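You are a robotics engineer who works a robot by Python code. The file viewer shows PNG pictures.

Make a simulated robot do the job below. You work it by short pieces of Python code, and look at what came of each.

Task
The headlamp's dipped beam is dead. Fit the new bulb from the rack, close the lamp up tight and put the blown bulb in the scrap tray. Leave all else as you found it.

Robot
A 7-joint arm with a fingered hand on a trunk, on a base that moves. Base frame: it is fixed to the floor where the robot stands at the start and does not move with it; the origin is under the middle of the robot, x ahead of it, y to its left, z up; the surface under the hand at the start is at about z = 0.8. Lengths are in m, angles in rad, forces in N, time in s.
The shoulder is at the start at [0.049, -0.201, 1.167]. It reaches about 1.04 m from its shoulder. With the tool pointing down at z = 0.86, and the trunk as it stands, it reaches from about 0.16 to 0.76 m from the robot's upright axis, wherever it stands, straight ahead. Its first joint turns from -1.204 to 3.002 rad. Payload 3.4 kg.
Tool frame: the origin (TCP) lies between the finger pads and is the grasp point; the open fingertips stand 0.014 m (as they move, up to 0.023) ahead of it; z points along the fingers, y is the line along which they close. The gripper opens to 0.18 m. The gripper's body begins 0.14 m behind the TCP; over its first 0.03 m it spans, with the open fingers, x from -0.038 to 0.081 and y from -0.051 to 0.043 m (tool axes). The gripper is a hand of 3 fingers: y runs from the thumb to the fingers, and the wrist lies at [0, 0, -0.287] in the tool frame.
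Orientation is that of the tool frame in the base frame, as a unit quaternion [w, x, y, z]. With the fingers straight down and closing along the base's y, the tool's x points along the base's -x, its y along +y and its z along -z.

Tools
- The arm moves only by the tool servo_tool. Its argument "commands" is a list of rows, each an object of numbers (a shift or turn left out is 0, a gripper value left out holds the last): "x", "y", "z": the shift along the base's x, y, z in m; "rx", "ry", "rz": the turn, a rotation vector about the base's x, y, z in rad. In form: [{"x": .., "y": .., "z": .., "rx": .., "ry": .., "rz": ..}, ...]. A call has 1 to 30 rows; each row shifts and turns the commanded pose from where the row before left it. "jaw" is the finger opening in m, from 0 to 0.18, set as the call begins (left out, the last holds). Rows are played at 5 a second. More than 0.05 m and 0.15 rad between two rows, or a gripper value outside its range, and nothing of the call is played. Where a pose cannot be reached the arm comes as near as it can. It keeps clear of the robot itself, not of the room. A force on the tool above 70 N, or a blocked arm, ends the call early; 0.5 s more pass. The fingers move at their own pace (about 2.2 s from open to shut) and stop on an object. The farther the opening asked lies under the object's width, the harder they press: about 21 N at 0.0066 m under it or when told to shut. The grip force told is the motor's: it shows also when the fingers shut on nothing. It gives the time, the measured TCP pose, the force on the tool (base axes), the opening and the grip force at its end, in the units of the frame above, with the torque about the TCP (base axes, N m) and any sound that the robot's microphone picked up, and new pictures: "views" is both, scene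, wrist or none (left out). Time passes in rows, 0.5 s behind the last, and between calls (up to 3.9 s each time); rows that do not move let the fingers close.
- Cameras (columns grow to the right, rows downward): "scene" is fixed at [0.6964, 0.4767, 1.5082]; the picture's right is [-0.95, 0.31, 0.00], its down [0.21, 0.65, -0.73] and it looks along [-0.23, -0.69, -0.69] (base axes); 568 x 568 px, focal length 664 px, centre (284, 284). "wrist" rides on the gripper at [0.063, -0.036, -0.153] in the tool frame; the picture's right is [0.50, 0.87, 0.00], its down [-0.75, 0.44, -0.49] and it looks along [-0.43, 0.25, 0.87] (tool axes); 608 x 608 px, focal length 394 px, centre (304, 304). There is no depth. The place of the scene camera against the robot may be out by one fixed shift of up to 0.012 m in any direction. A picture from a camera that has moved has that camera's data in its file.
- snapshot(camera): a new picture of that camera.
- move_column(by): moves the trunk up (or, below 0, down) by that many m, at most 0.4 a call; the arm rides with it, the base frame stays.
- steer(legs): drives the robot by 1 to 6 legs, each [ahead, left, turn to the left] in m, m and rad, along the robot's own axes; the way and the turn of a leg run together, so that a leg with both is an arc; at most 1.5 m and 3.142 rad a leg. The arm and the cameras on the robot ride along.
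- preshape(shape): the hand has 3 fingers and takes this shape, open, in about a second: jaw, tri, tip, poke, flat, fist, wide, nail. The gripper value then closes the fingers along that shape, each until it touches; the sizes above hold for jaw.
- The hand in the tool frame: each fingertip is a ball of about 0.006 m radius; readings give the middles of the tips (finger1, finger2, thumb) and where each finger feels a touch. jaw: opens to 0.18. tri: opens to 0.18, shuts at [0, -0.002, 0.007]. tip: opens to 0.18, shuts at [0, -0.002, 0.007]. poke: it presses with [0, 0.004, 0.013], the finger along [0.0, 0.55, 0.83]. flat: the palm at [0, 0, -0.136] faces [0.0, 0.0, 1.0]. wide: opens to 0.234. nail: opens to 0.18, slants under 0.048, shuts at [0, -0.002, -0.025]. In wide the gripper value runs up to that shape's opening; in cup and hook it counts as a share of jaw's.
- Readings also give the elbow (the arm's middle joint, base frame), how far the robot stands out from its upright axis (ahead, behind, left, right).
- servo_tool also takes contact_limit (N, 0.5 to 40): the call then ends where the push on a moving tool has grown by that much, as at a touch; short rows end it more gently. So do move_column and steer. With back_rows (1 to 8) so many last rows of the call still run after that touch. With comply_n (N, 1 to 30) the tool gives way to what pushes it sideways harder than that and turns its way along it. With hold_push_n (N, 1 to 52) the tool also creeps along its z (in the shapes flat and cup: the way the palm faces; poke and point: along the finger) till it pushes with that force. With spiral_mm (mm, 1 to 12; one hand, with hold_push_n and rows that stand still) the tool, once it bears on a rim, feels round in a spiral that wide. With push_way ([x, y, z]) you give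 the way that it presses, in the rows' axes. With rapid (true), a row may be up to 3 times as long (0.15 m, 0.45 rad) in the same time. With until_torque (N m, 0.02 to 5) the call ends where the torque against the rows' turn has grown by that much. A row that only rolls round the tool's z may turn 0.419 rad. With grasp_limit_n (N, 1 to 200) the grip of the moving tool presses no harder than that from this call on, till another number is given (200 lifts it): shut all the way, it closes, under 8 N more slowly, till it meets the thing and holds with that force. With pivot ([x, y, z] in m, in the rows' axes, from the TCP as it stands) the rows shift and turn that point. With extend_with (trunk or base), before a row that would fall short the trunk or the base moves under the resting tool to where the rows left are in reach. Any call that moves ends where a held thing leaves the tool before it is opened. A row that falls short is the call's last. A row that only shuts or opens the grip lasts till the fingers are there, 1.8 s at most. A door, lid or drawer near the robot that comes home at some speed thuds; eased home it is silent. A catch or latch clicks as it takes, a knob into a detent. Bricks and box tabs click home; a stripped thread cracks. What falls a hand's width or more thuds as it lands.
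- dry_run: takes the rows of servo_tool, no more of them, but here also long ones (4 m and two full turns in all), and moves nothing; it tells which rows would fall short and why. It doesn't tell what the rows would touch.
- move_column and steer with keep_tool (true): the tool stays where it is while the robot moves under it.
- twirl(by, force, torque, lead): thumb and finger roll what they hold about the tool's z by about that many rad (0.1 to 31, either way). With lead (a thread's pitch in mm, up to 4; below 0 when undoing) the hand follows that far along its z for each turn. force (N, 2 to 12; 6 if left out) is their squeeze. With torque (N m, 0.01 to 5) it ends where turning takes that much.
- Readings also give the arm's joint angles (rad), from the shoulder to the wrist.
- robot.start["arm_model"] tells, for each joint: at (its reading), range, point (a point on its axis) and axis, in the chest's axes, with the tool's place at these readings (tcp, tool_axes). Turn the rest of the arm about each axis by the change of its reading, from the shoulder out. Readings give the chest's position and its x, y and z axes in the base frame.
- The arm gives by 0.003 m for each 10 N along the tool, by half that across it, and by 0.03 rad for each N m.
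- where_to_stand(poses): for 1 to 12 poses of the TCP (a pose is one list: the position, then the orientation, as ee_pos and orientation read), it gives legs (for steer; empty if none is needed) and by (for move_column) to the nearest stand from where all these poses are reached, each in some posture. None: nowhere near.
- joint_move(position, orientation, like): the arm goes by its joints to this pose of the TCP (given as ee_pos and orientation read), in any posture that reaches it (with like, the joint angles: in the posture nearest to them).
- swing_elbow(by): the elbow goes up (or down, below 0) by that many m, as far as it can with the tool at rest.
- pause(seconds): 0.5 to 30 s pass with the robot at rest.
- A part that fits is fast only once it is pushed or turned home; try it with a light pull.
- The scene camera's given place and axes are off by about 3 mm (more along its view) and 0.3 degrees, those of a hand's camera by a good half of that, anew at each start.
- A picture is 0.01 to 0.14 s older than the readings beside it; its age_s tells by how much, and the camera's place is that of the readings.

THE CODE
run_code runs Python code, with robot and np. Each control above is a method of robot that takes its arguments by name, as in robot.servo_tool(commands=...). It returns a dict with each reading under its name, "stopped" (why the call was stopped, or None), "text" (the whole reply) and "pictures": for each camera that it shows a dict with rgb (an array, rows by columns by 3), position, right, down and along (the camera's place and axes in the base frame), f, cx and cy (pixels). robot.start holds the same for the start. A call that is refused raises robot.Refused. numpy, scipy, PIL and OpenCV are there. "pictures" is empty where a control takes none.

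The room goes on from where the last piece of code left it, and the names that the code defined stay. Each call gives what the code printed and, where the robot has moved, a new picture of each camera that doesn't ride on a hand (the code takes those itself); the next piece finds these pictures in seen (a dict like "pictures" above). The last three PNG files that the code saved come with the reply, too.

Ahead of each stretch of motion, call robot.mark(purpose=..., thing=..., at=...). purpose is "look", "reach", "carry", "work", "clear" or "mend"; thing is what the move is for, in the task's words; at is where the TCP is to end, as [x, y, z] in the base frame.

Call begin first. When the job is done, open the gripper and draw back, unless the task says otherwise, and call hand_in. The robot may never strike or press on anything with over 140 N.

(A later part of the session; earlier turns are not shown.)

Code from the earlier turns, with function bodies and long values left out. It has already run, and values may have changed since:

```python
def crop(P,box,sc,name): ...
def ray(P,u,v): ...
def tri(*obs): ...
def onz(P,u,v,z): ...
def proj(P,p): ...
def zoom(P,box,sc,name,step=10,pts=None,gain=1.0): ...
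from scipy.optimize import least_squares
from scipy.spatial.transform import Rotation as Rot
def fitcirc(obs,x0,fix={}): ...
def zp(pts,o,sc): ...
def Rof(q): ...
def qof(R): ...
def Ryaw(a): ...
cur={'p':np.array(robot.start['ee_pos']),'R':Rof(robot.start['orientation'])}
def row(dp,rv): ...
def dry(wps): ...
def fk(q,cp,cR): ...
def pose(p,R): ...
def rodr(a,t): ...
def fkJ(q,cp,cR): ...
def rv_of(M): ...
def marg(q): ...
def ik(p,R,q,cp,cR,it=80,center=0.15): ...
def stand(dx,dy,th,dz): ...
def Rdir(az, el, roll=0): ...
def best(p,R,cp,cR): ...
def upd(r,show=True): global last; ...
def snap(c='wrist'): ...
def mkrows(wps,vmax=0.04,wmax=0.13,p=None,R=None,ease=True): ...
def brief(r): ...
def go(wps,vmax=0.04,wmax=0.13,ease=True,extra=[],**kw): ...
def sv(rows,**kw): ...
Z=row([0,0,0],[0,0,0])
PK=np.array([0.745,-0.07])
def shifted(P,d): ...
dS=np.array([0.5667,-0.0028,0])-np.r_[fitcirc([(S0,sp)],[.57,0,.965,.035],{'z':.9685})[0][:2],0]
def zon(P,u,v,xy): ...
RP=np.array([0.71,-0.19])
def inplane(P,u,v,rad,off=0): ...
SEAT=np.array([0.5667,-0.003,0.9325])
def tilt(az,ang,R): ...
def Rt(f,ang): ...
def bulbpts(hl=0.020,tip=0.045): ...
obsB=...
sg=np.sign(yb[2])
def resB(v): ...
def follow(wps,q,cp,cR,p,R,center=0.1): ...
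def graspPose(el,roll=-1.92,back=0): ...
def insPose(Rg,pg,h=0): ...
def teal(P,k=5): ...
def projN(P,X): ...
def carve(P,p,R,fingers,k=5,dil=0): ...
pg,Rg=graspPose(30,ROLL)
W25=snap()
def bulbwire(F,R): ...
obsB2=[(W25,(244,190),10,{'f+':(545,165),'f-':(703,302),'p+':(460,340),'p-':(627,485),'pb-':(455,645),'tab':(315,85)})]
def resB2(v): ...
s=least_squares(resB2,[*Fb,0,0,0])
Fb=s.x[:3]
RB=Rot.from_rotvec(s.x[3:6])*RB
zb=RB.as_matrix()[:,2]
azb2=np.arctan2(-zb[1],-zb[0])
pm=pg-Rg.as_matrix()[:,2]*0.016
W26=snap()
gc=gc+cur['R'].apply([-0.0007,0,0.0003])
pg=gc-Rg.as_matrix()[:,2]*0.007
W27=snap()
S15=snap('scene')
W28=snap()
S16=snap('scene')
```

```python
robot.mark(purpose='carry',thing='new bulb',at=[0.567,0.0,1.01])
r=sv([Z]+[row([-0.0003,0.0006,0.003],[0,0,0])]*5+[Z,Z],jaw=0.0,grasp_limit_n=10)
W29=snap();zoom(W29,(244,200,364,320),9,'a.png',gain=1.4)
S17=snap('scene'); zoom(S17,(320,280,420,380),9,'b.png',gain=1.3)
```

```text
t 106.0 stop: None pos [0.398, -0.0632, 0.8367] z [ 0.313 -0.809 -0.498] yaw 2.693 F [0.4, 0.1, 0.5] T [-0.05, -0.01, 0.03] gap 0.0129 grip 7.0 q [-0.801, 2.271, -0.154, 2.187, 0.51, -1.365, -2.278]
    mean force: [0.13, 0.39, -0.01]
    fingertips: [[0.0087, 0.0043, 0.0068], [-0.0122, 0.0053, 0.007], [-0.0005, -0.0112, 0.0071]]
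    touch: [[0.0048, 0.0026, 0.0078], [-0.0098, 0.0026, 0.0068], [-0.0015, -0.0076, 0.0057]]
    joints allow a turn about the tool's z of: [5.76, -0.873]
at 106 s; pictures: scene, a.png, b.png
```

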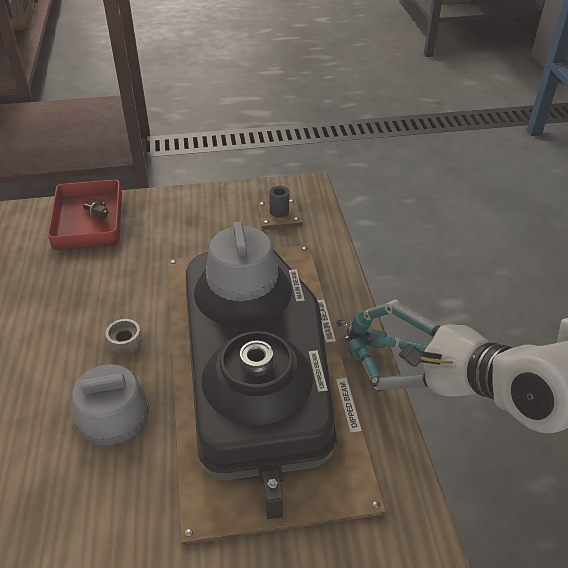

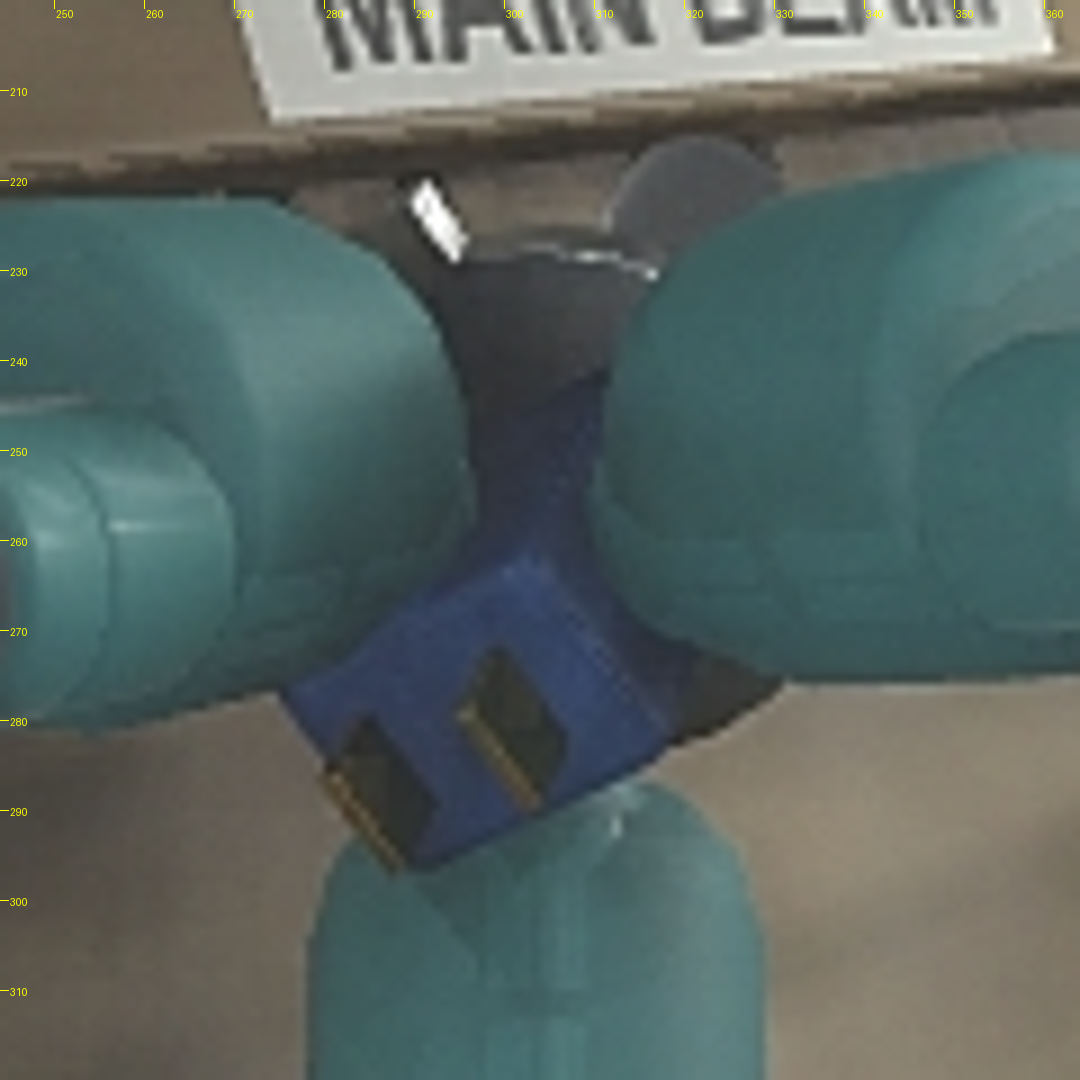

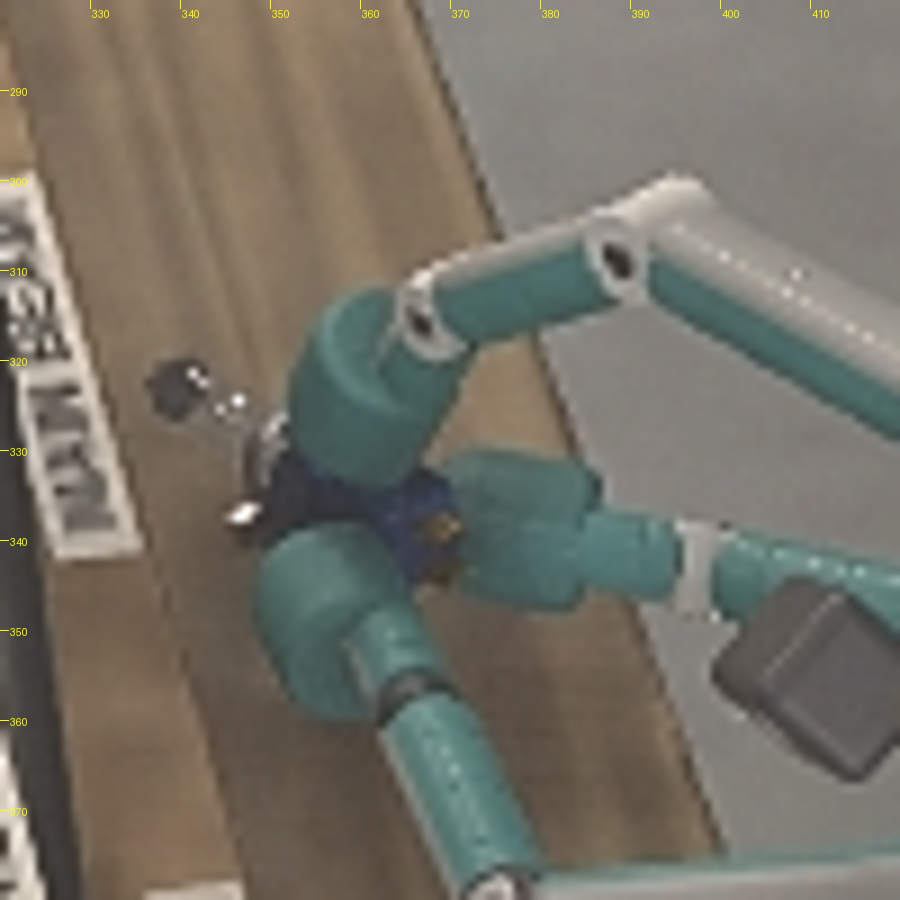

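```python
r=upd(robot.pause(seconds=2.0),False);brief(r)
W30=snap();zoom(W30,(244,200,364,320),9,'a.png',gain=1.6)
```

```text
t 108.0 stop: None pos [0.3982, -0.0632, 0.8369] z [ 0.313 -0.809 -0.498] yaw 2.693 F [-0.3, 0.1, -0.1] T [-0.01, -0.02, -0.02] gap 0.0127 grip 6.6 q [-0.801, 2.271, -0.154, 2.187, 0.51, -1.365, -2.278]
    mean force: [-0.01, 0.03, -0.3]
    fingertips: [[0.0094, 0.0052, 0.0067], [-0.0121, 0.0065, 0.0069], [-0.0005, -0.0112, 0.0071]]
    touch: [[0.0055, 0.0038, 0.0079], [-0.0101, 0.0031, 0.0072], [-0.0017, -0.0073, 0.0062]]
at 108 s; pictures: scene, a.png
```

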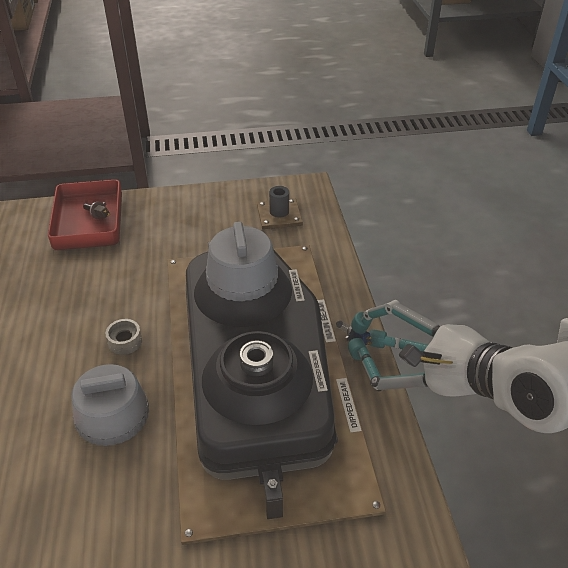

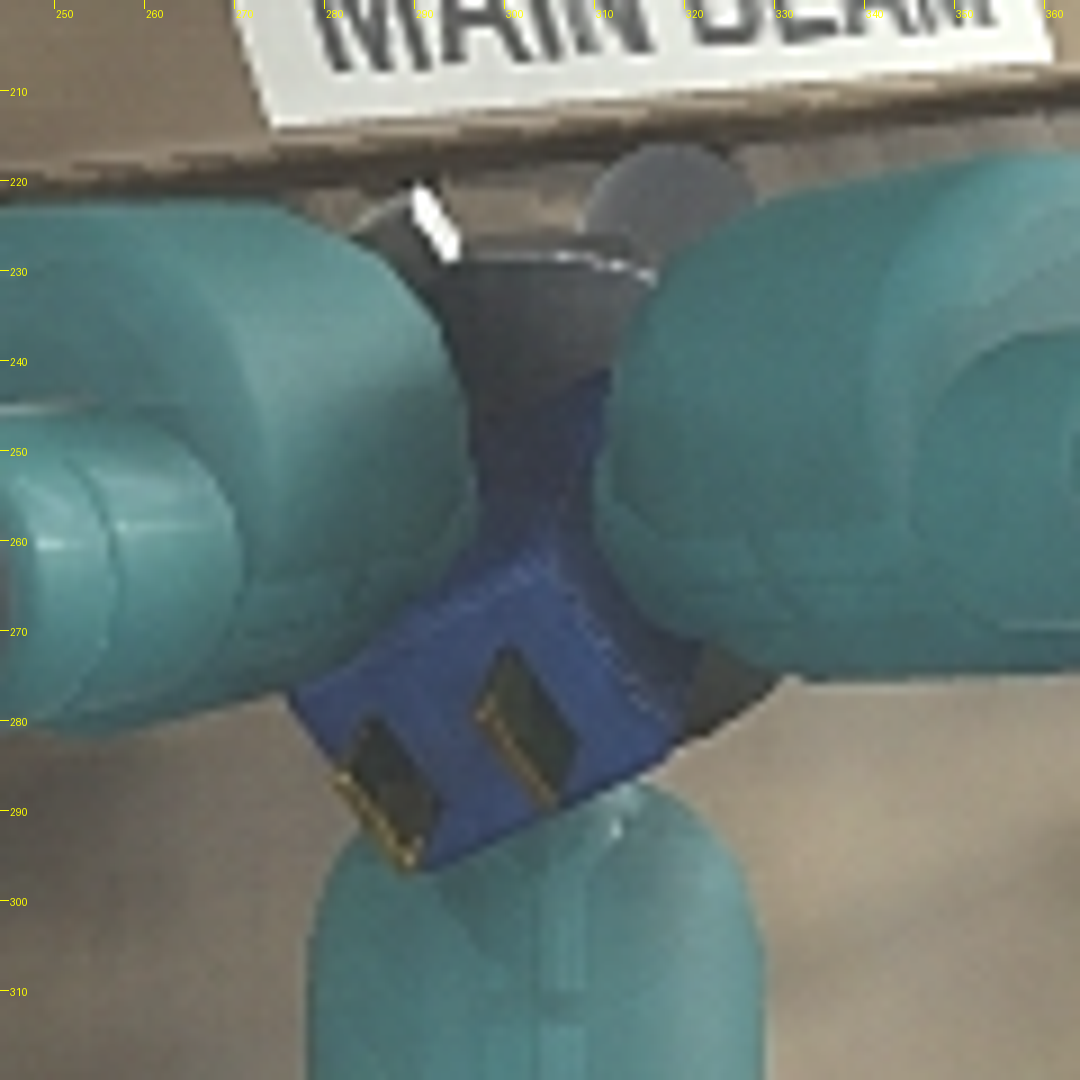

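```python
S18=snap('scene');zoom(S18,(325,305,385,355),14,'b.png',gain=1.4)
def inhand(obs,F0,R0,prior=0.05):
    M=bulbpts(.02,.045);M['dome']=(0,0,-.039)
    def res(v):
        R=Rot.from_rotvec(v[3:6])*R0;out=[]
        for P,o,sc,d,wt in obs:
            for k,pp_ in d.items():
                out+=list(wt*(proj(P,v[:3]+R.apply(np.array(M[k])*[1,sg,1]))-np.array(zp([pp_],o,sc)[0])))
        out+=list((v[:3]-F0)*1000*prior)
        return out
    s=least_squares(res,[*F0,0,0,0]);return s.x[:3],Rot.from_rotvec(s.x[3:6])*R0,np.abs(s.fun).max()
# check of the dome point on the lying bulb
print('dome check',proj(W27,Fb+RB.apply([0,0,-.039])),zp([(728,180)],(244,200),9))
F1,R1,e=inhand([(W30,(244,200),9,{'p+':(540,556),'p-':(685,740),'pb-':(422,880),'pb+':(283,690),'tab':(388,215),'dome':(668,230)},1)],Fb+[-.001,.003,.013],RB,prior=0.5)
print(F1,e);Rrel=cur['R'].inv()*R1;prel=cur['R'].inv().apply(F1-cur['p']);print(prel,Rrel.as_matrix())
print('tilt from tool axis',np.degrees(np.arccos(-Rrel.as_matrix()[2,2])))
Rs=Rot.from_rotvec([0,0,np.radians(170)])
Ri=Rs*Rrel.inv();pi=SEAT-Ri.apply(prel);print(pi,Ri.as_matrix())
qA=np.array([-0.55,2.3,0.65,2.0,2.05,-1.2,1.0])
for x,y,dz in ((0.03,0.28,0),(0.06,0.32,0),(0.04,0.38,0),(0.08,0.36,0),(0.10,0.36,0),(0.04,0.38,-0.08),(0.08,0.38,-0.05)):
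    cp2,cR2=stand(x,y,0,dz);out=[]
    for p,R in ((pi+[0,0,0.07],Ri),(pi,Ri),((*RP,.822),Ryaw(.5)),((*PK,.836),Ryaw(1.3))):
        q,e,pts=ik(p,R,qA,cp2,cR2);out.append('m%.2f(j%d) e%.3f q7 %.1f'%(marg(q)[:6].min(),marg(q)[:6].argmin()+1,e,q[6]))
    print(x,y,dz,' | '.join(out))
```

```text
dome check [326.3342 217.5092] [(324.8888888888889, 220.0)]
[ 0.404  -0.077   0.8294] 1.578786646714292
[ 0.001  -0.      0.0167] [[ 0.4695 -0.8675 -0.1643]
 [-0.8826 -0.4556 -0.116 ]
 [ 0.0258  0.1995 -0.9796]]
tilt from tool axis 11.604583700187675
[ 0.568  -0.0008  0.949 ] [[-0.3117  0.9483 -0.06  ]
 [ 0.9359  0.2955 -0.192 ]
 [-0.1643 -0.116  -0.9796]]
0.03 0.28 0 m0.21(j2) e0.000 q7 0.6 | m0.21(j2) e0.000 q7 0.7 | m0.04(j1) e0.000 q7 -1.9 | m0.00(j1) e0.003 q7 -2.5
0.06 0.32 0 m0.30(j2) e0.000 q7 0.6 | m0.31(j2) e0.000 q7 0.7 | m0.10(j1) e0.000 q7 -1.9 | m0.07(j1) e0.000 q7 -2.5
0.04 0.38 0 m0.33(j2) e0.000 q7 0.4 | m0.35(j2) e0.000 q7 0.5 | m0.00(j1) e0.030 q7 -2.2 | m0.00(j1) e0.006 q7 -2.7
0.08 0.36 0 m0.37(j2) e0.000 q7 0.5 | m0.38(j4) e0.000 q7 0.6 | m0.13(j1) e0.000 q7 -2.0 | m0.11(j1) e0.000 q7 -2.5
0.1 0.36 0 m0.37(j4) e0.000 q7 0.6 | m0.31(j4) e0.000 q7 0.6 | m0.19(j1) e0.000 q7 -2.0 | m0.16(j1) e0.000 q7 -2.5
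0.04 0.38 -0.08 m0.28(j2) e0.000 q7 0.4 | m0.33(j2) e0.000 q7 0.4 | m0.07(j1) e0.000 q7 -2.1 | m0.08(j1) e0.000 q7 -2.7
0.08 0.38 -0.05 m0.35(j2) e0.000 q7 0.4 | m0.40(j2) e0.000 q7 0.5 | m0.19(j1) e0.000 q7 -2.1 | m0.17(j1) e0.000 q7 -2.6
at 108 s; pictures: b.png
```

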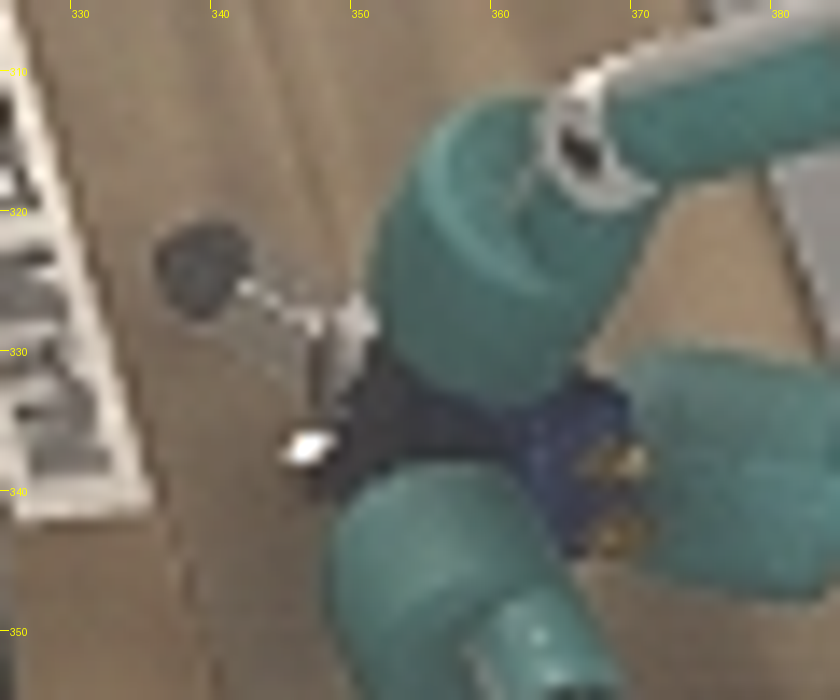

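```python
R0_=cur['R'];ab=R1.as_matrix()[:,2]
ax=np.cross(ab,[0,0,1]);ang=np.arccos(ab[2]);rvt=ax/np.linalg.norm(ax)*ang
Rup=Rot.from_rotvec(rvt)*R0_
dl=(Ri*Rup.inv()).as_rotvec();print(ang,dl)
D=dl[2]-2*np.pi if dl[2]>0 else dl[2]
def Rc(st,sy): return Rot.from_rotvec(rvt*st)*Rot.from_rotvec(ab*D*sy)*R0_
pE=np.array([0.43,0.15,1.03])
wC=[(cur['p']+[0,0,0.04],Rc(0.02,0.02)),((0.405,-0.055,0.93),Rc(0.2,0.15)),((0.415,-0.02,0.98),Rc(0.45,0.35)),((0.425,0.04,1.015),Rc(0.7,0.6)),((0.43,0.10,1.03),Rc(0.9,0.82)),(pE,Rc(1,1))]
d=dry(wC);print(D,d['text'],len(mkrows(wC,0.035,0.14)))
```

```text
1.2489279401828024 [-0.     -0.      2.6695]
-3.6136922869894605 every row is in reach
fingertips at the last pose, as now bent (base frame): [[0.431, 0.159, 1.022], [0.439, 0.14, 1.025], [0.419, 0.146, 1.025]] 29
at 108 s; pictures: scene
```

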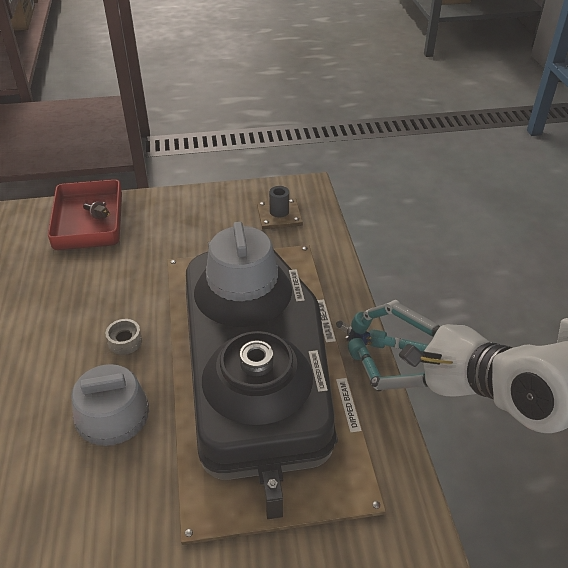

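```python
robot.mark(purpose='carry',thing='new bulb',at=list(pE))
r=go(wC,vmax=0.035,wmax=0.14)
W31=snap();zoom(W31,(244,200,364,320),9,'a.png',gain=1.6)
S19=snap('scene');u,v=proj(shifted(S19,dS),cur['p']+[0,0,-.02]).astype(int);zoom(S19,(u-50,v-50,u+50,v+50),9,'b.png',gain=1.3);print(u,v)
```

```text
t 114.6 stop: None pos [0.4305, 0.1503, 1.0311] z [-0.056 -0.186 -0.981] yaw -1.251 F [0.1, 0.8, -0.1] T [0.0, 0.0, 0.01] gap 0.0124 grip 6.8 q [-0.377, 2.318, 0.492, 1.939, 2.042, -1.422, 0.353]
    fingertips: [[0.0086, 0.0034, 0.0072], [-0.0115, 0.0066, 0.0064], [-0.0005, -0.0112, 0.0071]]
    touch: [[0.0048, 0.0011, 0.0087], [-0.01, 0.0028, 0.0068], [-0.0021, -0.0064, 0.0073]]
    joints allow a turn about the tool's z of: [2.793, -3.316]
438 381
at 115 s; pictures: scene, a.png, b.png
```

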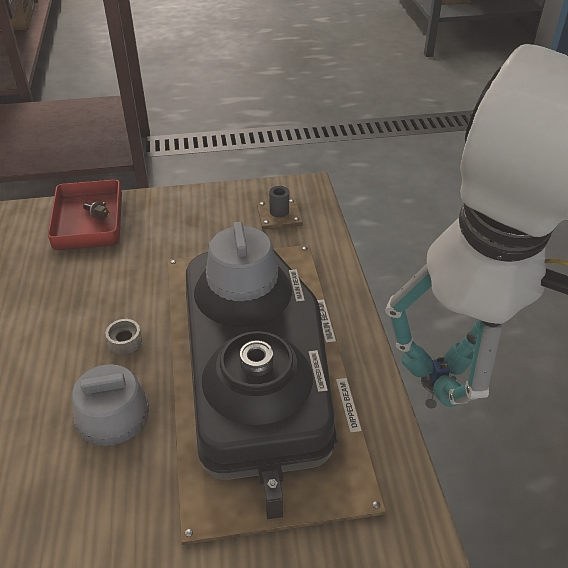

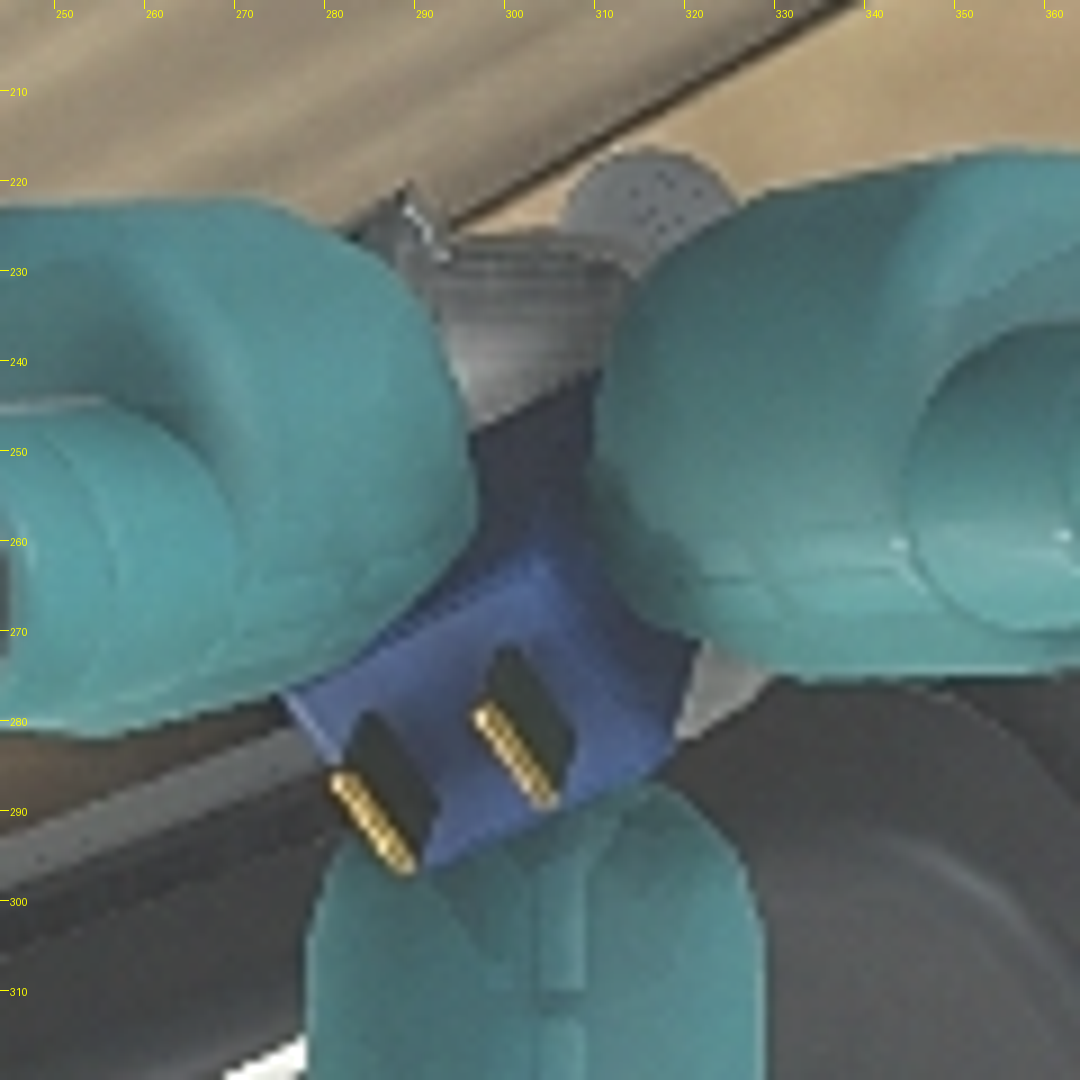

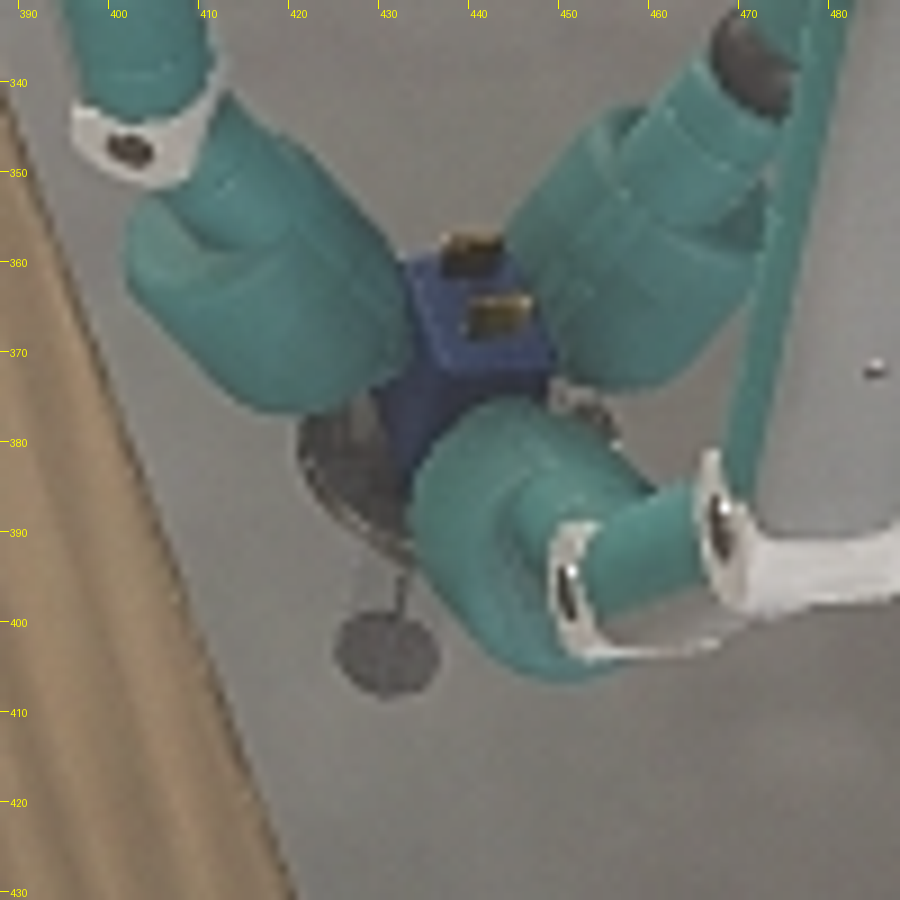

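```python
robot.mark(purpose='carry',thing='new bulb',at=[0.595,-0.04,1.031])
r=upd(robot.steer(legs=[[0.163,-0.19,0]]))
W32=snap();zoom(W32,(204,130,404,330),6,'a.png',gain=1.6)
S20=snap('scene');u,v=proj(shifted(S20,dS),cur['p']+[0,0,-.04]).astype(int);zoom(S20,(u-60,v-55,u+60,v+85),8,'b.png',gain=1.3);print(u,v)
```

```text
t: 117.0
ee_pos: [0.5866, -0.0438, 1.0307]
orientation: [0.031, 0.586, 0.804, -0.091]
wrist_force: [-0.2, 1.2, -0.8]
ft_torque: [-0.01, 0.01, 0.03]
finger_gap: 0.0122
gripper_force: 6.9
shape: jaw
fingertips: [[0.0086, 0.0034, 0.0072], [-0.0115, 0.0066, 0.0064], [-0.0005, -0.0112, 0.0071]]
touch: [[0.0042, 0.0018, 0.0075], [-0.0102, 0.0027, 0.0073], [-0.0023, -0.0072, 0.0076]]
joint angles: [-0.377, 2.316, 0.492, 1.939, 2.042, -1.421, 0.353]
elbow: [0.2669, -0.1141, 1.3978]
trunk travel left (down, up): [-0.277, 0.266]
robot x, y, heading: [0.0665, 0.3596, 0.001]
stands out: [0.588, 0.287, 0.254, 0.567]
chest position: [0.1006, 0.3518, 1.1705]
chest axes: [[0.9953, 0.002, -0.0969], [-0.0015, 1.0, 0.0051], [0.0969, -0.0049, 0.9953]]
227 296
at 117 s; pictures: scene, a.png, b.png
```

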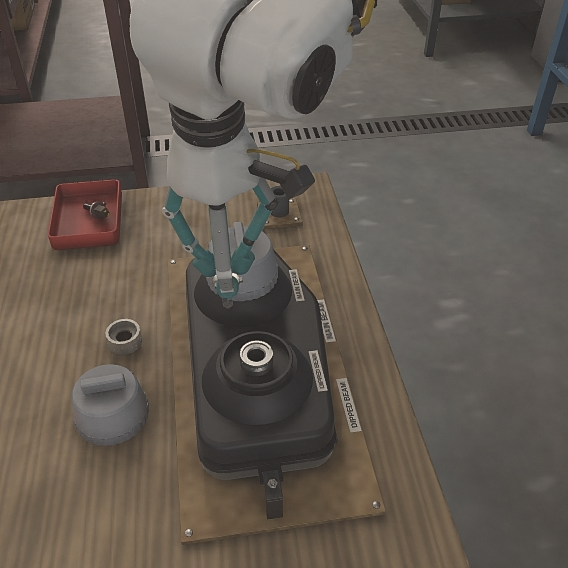

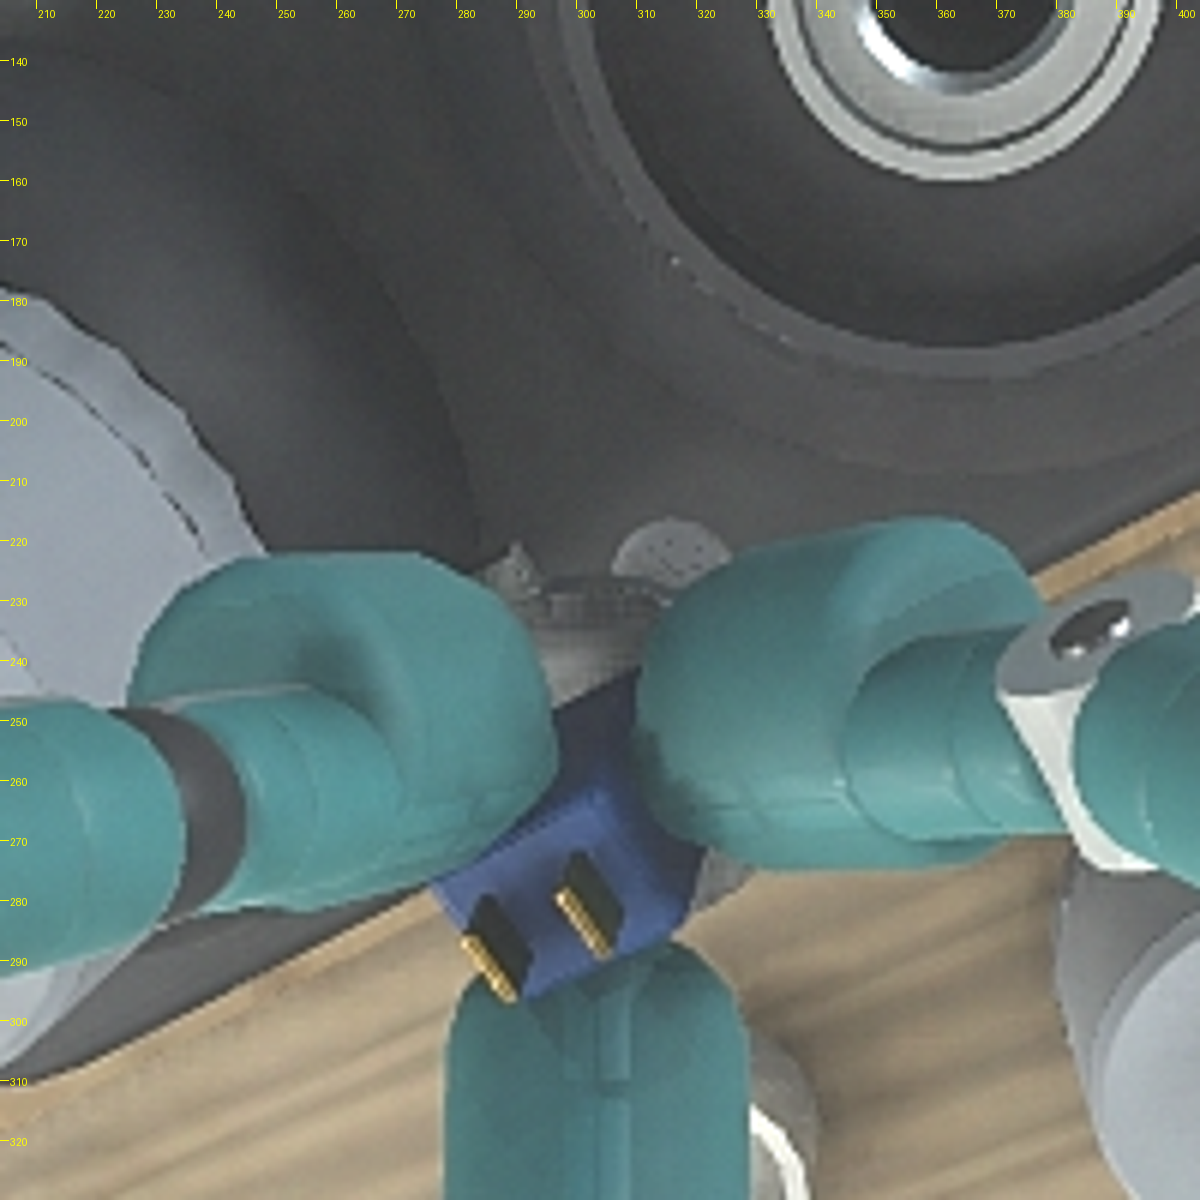

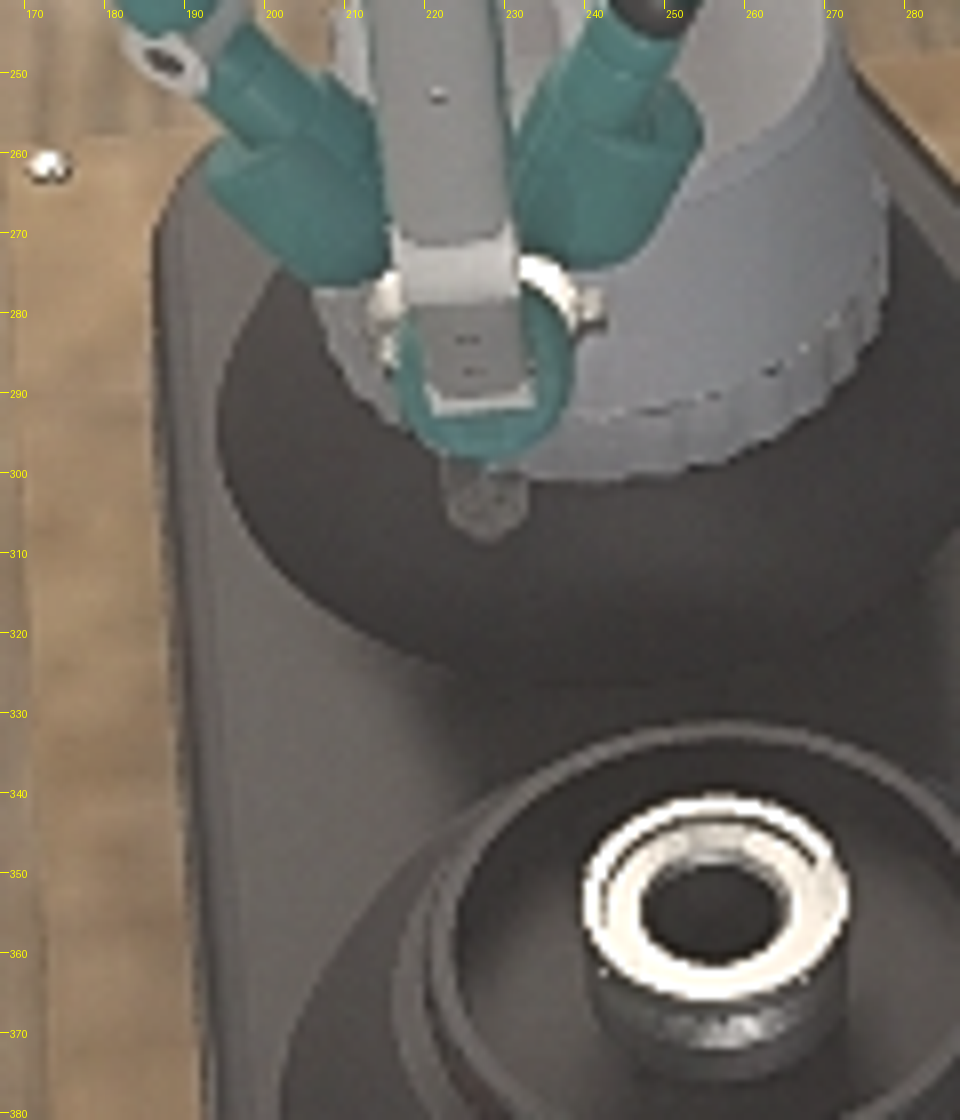

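```python
M=bulbpts(.02,.045);M['dome']=(0,0,-.038);M['tab']=(.018,0,-.0012);M['tabc']=(.018,.003,-.0025)
T31=(np.array([0.4305,0.1503,1.0311]),None)
def toolpose_from_cam(P):
    Rc_=np.array([P['right'],P['down'],P['along']]).T
    Rct=np.array([W32['right'],W32['down'],W32['along']]).T
    Rrel_=cur['R'].as_matrix().T@Rct;off=cur['R'].inv().apply(W32['position']-cur['p'])
    R=Rot.from_matrix(Rc_@Rrel_.T);return P['position']-R.apply(off),R
p31,R31=toolpose_from_cam(W31);p32,R32=cur['p'],cur['R'];print(p31)
obsH=[(W31,p31,R31,(244,200),9,{'p+':(540,548),'p-':(680,745),'pb-':(420,880),'pb+':(280,692),'f+':(603,366),'tabc':(408,180),'dome':(648,235)},None),
(shifted(S19,dS),p31,R31,(388,331),9,{'p+':(557,364),'p-':(445,377),'pb+':(507,246),'pb-':(406,260),'dome':(387,655)},0),
(shifted(S20,dS),p32,R32,(167,241),8,{'dome':(486,503),'tab':(603,305)},1)]
def resH(v):
    Rr=Rot.from_rotvec(v[3:6])*Rrel;out=[]
    for P,p,R,o,sc,d,k_ in obsH:
        off=np.zeros(2) if k_ is None else v[6+2*k_:8+2*k_]
        for k,pp_ in d.items():
            out+=list(proj(P,p+R.apply(v[:3]+Rr.apply(np.array(M[k])*[1,sg,1])))+off-np.array(zp([pp_],o,sc)[0]))
    return out+list(v[6:]*0.3)
s=least_squares(resH,[*prel,0,0,0,0,0,0,0]);print(s.x,np.round(s.fun,1))
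prel2=s.x[:3];Rrel2=Rot.from_rotvec(s.x[3:6])*Rrel
Bm=(cur['R']*Rrel2).as_matrix();print('bulb axis',Bm[:,2],'tab az',np.degrees(np.arctan2(Bm[1,0],Bm[0,0])),'flange',cur['p']+cur['R'].apply(prel2))
ringp=[SEAT+[r_*np.cos(a),r_*np.sin(a),0] for a in np.arange(0,6.28,.3) for r_ in (.0189,)]+[SEAT+[r_*np.cos(np.radians(a)),r_*np.sin(np.radians(a)),0] for a in (152.6,187.5) for r_ in (.016,.0189)]
zoom(W32,(315,78,415,178),11,'a.png',gain=1.4,pts=ringp)
```

```text
[0.4307 0.1519 1.0309]
[ 0.0011 -0.0005  0.0157  0.0125 -0.0176 -0.0196 -2.6456  1.4713 -1.1189
  1.1695] [-0.   0.   0.1  0.5  0.1 -0.5 -0.2 -0.7  0.2 -0.3 -0.1  1.   0.1  0.
  0.3 -0.2  0.2 -0.   0.4  0.3 -0.8  0.4  0.2 -0.5  0.2  0.3 -0.1 -0.4
 -0.8  0.4 -0.3  0.4]
bulb axis [0.0068 0.0102 0.9999] tab az 171.06560762248003 flange [ 0.5849 -0.0458  1.0152]
at 117 s; pictures: a.png
```

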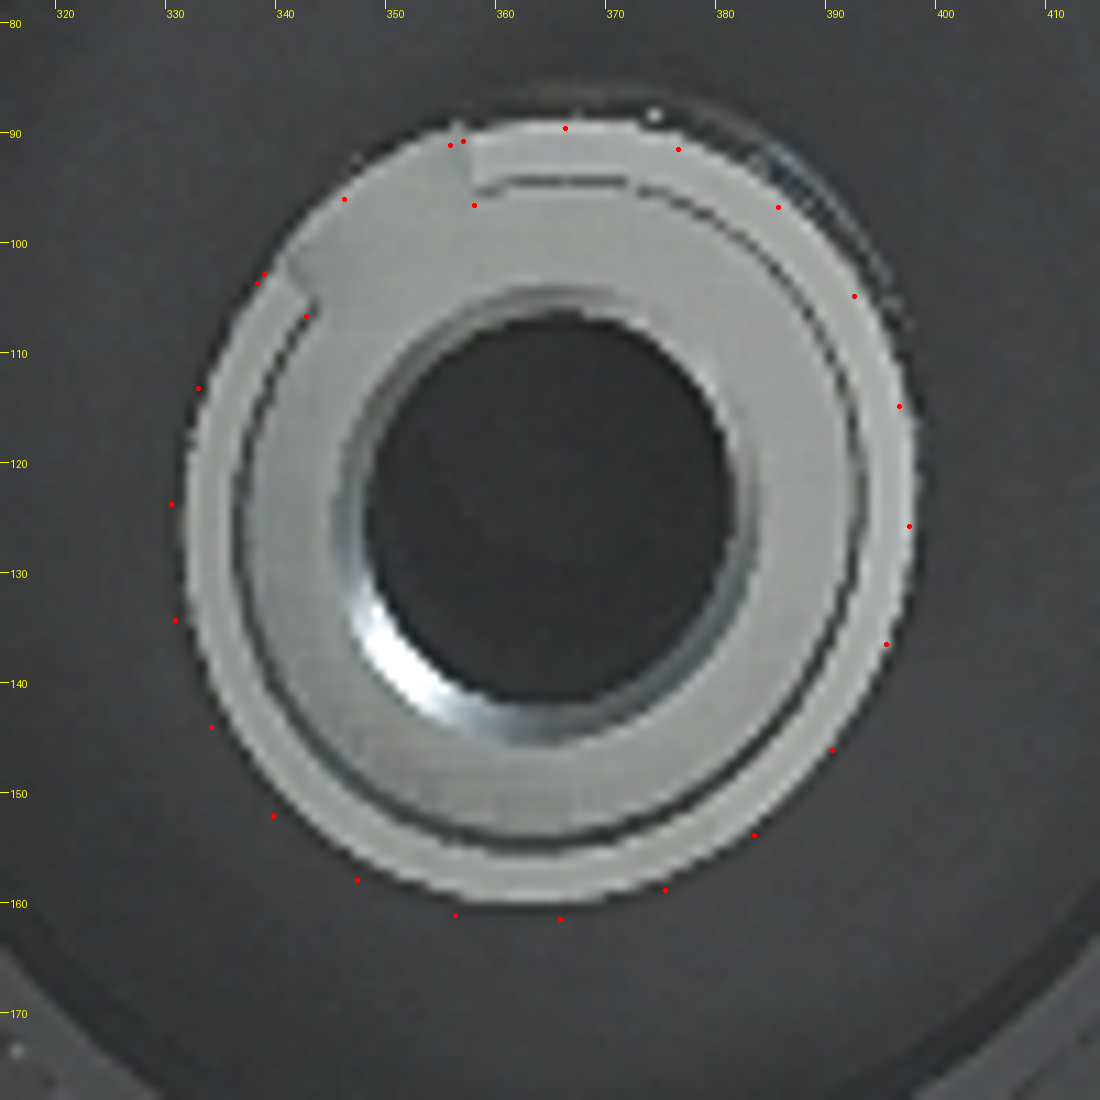

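```python
sw=zp([(185,520),(225,350),(350,185),(560,118),(760,170),(890,320),(918,480),(870,690),(740,845),(540,903),(340,845),(225,710)],(315,78),11)
f_=fitcirc([(W32,sw)],[.567,0,.9325,.019],{'z':.9325});print(f_)
SEAT2=np.r_[(f_[0][:2]+SEAT[:2])/2,0.9325]
prel,Rrel=prel2,Rrel2
Ri=Rs*Rrel.inv()
def tcp_for(h,seat=None): return (SEAT2 if seat is None else seat)+[0,0,h]-Ri.apply(prel)
robot.mark(purpose='carry',thing='new bulb',at=list(tcp_for(0)))
r=go([(tcp_for(0.072)+[0.003,-0.006,0],Ri),(tcp_for(0.054),Ri)],vmax=0.015)
def rep(): 
    Bm=(cur['R']*Rrel).as_matrix();F=cur['p']+cur['R'].apply(prel)
    print('flange-seat',F-SEAT2,'axis',Bm[:,2],'tab %.1f'%np.degrees(np.arctan2(Bm[1,0],Bm[0,0])))
rep()
def seatpts(c): return [c+[.0189*np.cos(a),.0189*np.sin(a),0] for a in np.arange(0,6.28,.3)]
W33=snap();zoom(W33,(254,175,364,305),9,'a.png',gain=1.4,pts=seatpts(SEAT2))
S21=snap('scene');zoom(S21,(220,295,295,380),12,'b.png',gain=1.3)
```

```text
(array([ 0.5665, -0.002 ,  0.9325,  0.0188]), np.float64(0.00026846844256208854))
t 119.0 stop: None pos [0.5695, -0.0005, 1.0022] z [-0.049 -0.17  -0.984] yaw -1.269 F [0.0, -0.5, 0.2] T [0.01, 0.02, 0.0] gap 0.012 grip 7.0 q [-0.389, 2.337, 0.499, 2.07, 2.032, -1.333, 0.497]
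    fingertips: [[0.0086, 0.0046, 0.0073], [-0.0115, 0.0066, 0.0064], [-0.0005, -0.0112, 0.0071]]
    touch: [[0.0054, 0.0017, 0.0087], [-0.0102, 0.0023, 0.0068], [-0.0021, -0.0071, 0.0071]]
    joints allow a turn about the tool's z of: [2.618, -3.491]
flange-seat [0.0013 0.0002 0.0542] axis [-0.0041 -0.0024  1.    ] tab 170.2
at 119 s; pictures: scene, a.png, b.png
```

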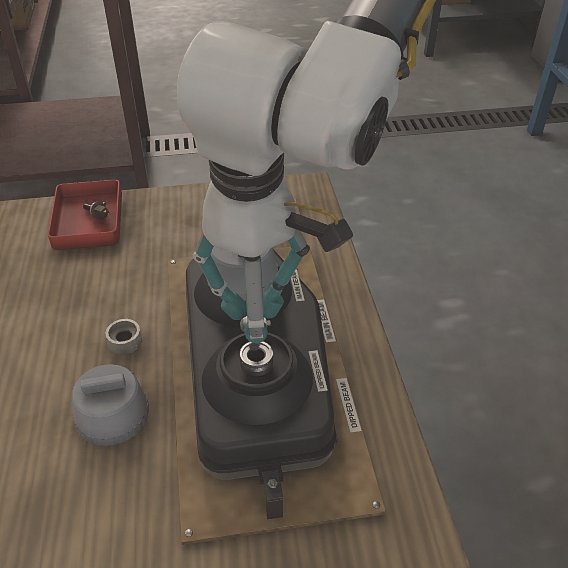

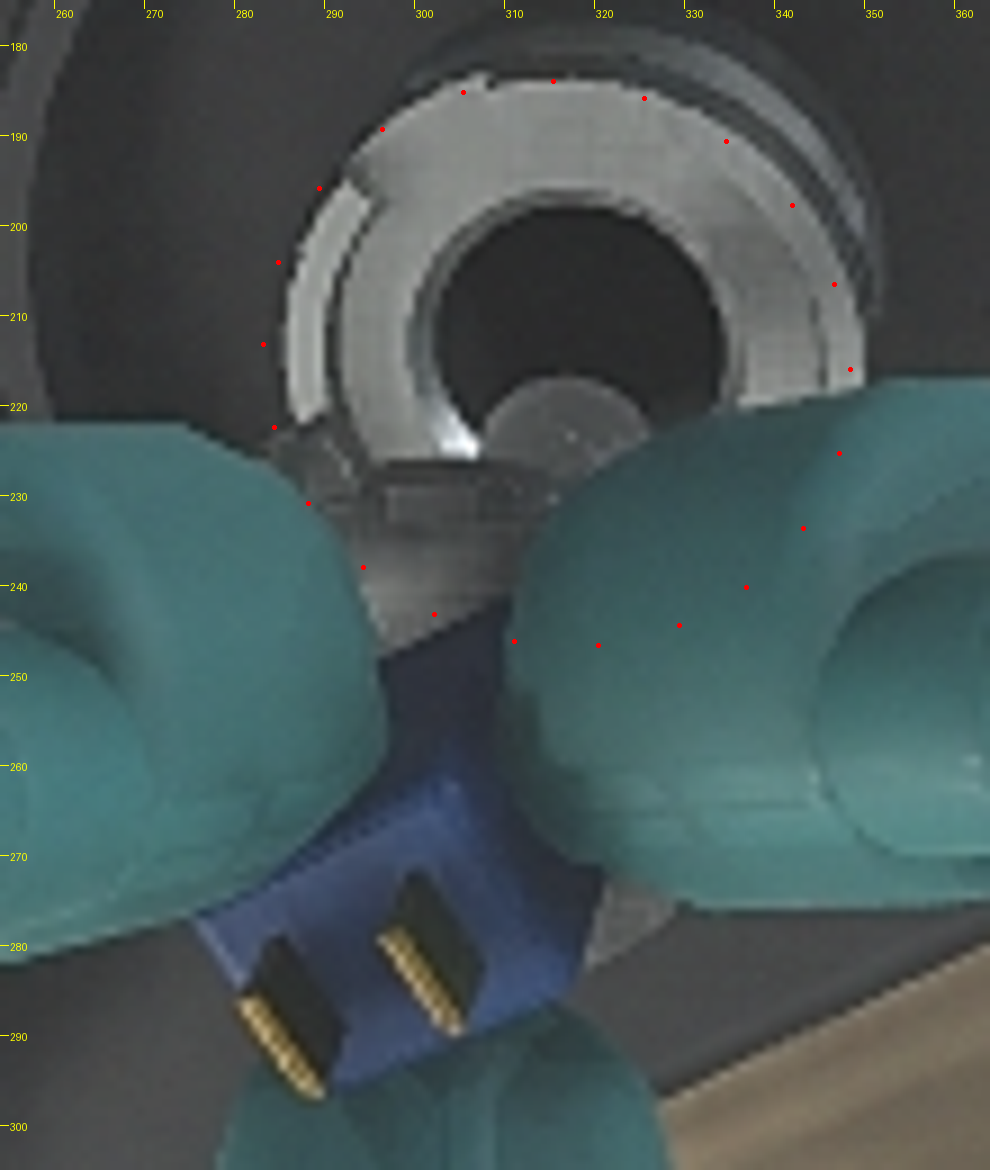

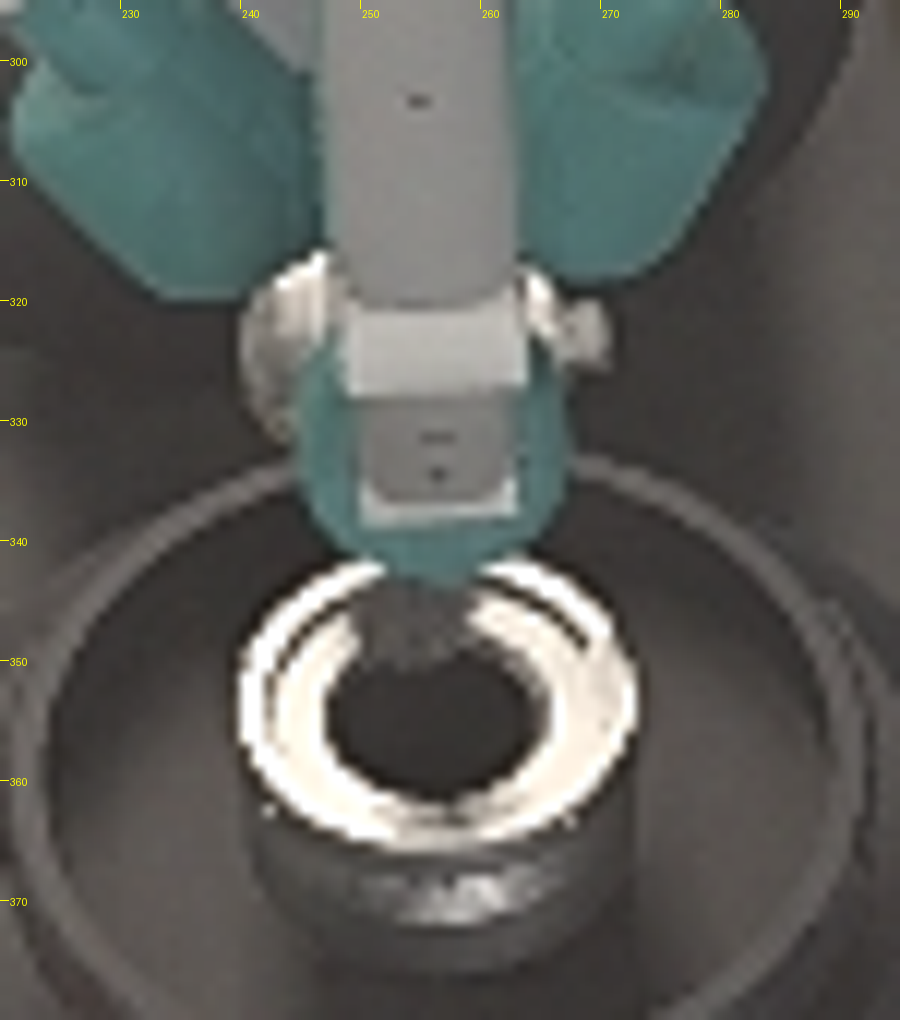

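```python
SEAT3=np.array([0.5670,-0.0018,0.9325])
r=go([(tcp_for(0.044,SEAT3),Ri),(tcp_for(0.018,SEAT3),Ri)],vmax=0.005,contact_limit=2,ease=False)
SEAT2=SEAT3;rep()
W34=snap();zoom(W34,(254,185,364,315),9,'a.png',gain=1.4,pts=seatpts(SEAT2))
S22=snap('scene');zoom(S22,(220,305,295,390),12,'b.png',gain=1.3)
```

```text
t 121.1 stop: None pos [0.5671, -0.0009, 0.9659] z [-0.055 -0.177 -0.983] yaw -1.273 F [-0.1, -0.2, -0.4] T [0.01, -0.04, 0.0] gap 0.012 grip 6.9 q [-0.443, 2.337, 0.471, 2.1, 1.972, -1.271, 0.545]
    fingertips: [[0.0086, 0.0046, 0.0073], [-0.0115, 0.0066, 0.0064], [-0.0005, -0.0112, 0.0071]]
    touch: [[0.0047, 0.0024, 0.0077], [-0.01, 0.0033, 0.0069], [-0.0017, -0.0076, 0.0075]]
    joints allow a turn about the tool's z of: [2.618, -3.491]
flange-seat [-0.0016 -0.001   0.0179] axis [0.0014 0.0058 1.    ] tab 169.8
at 121 s; pictures: scene, a.png, b.png
```

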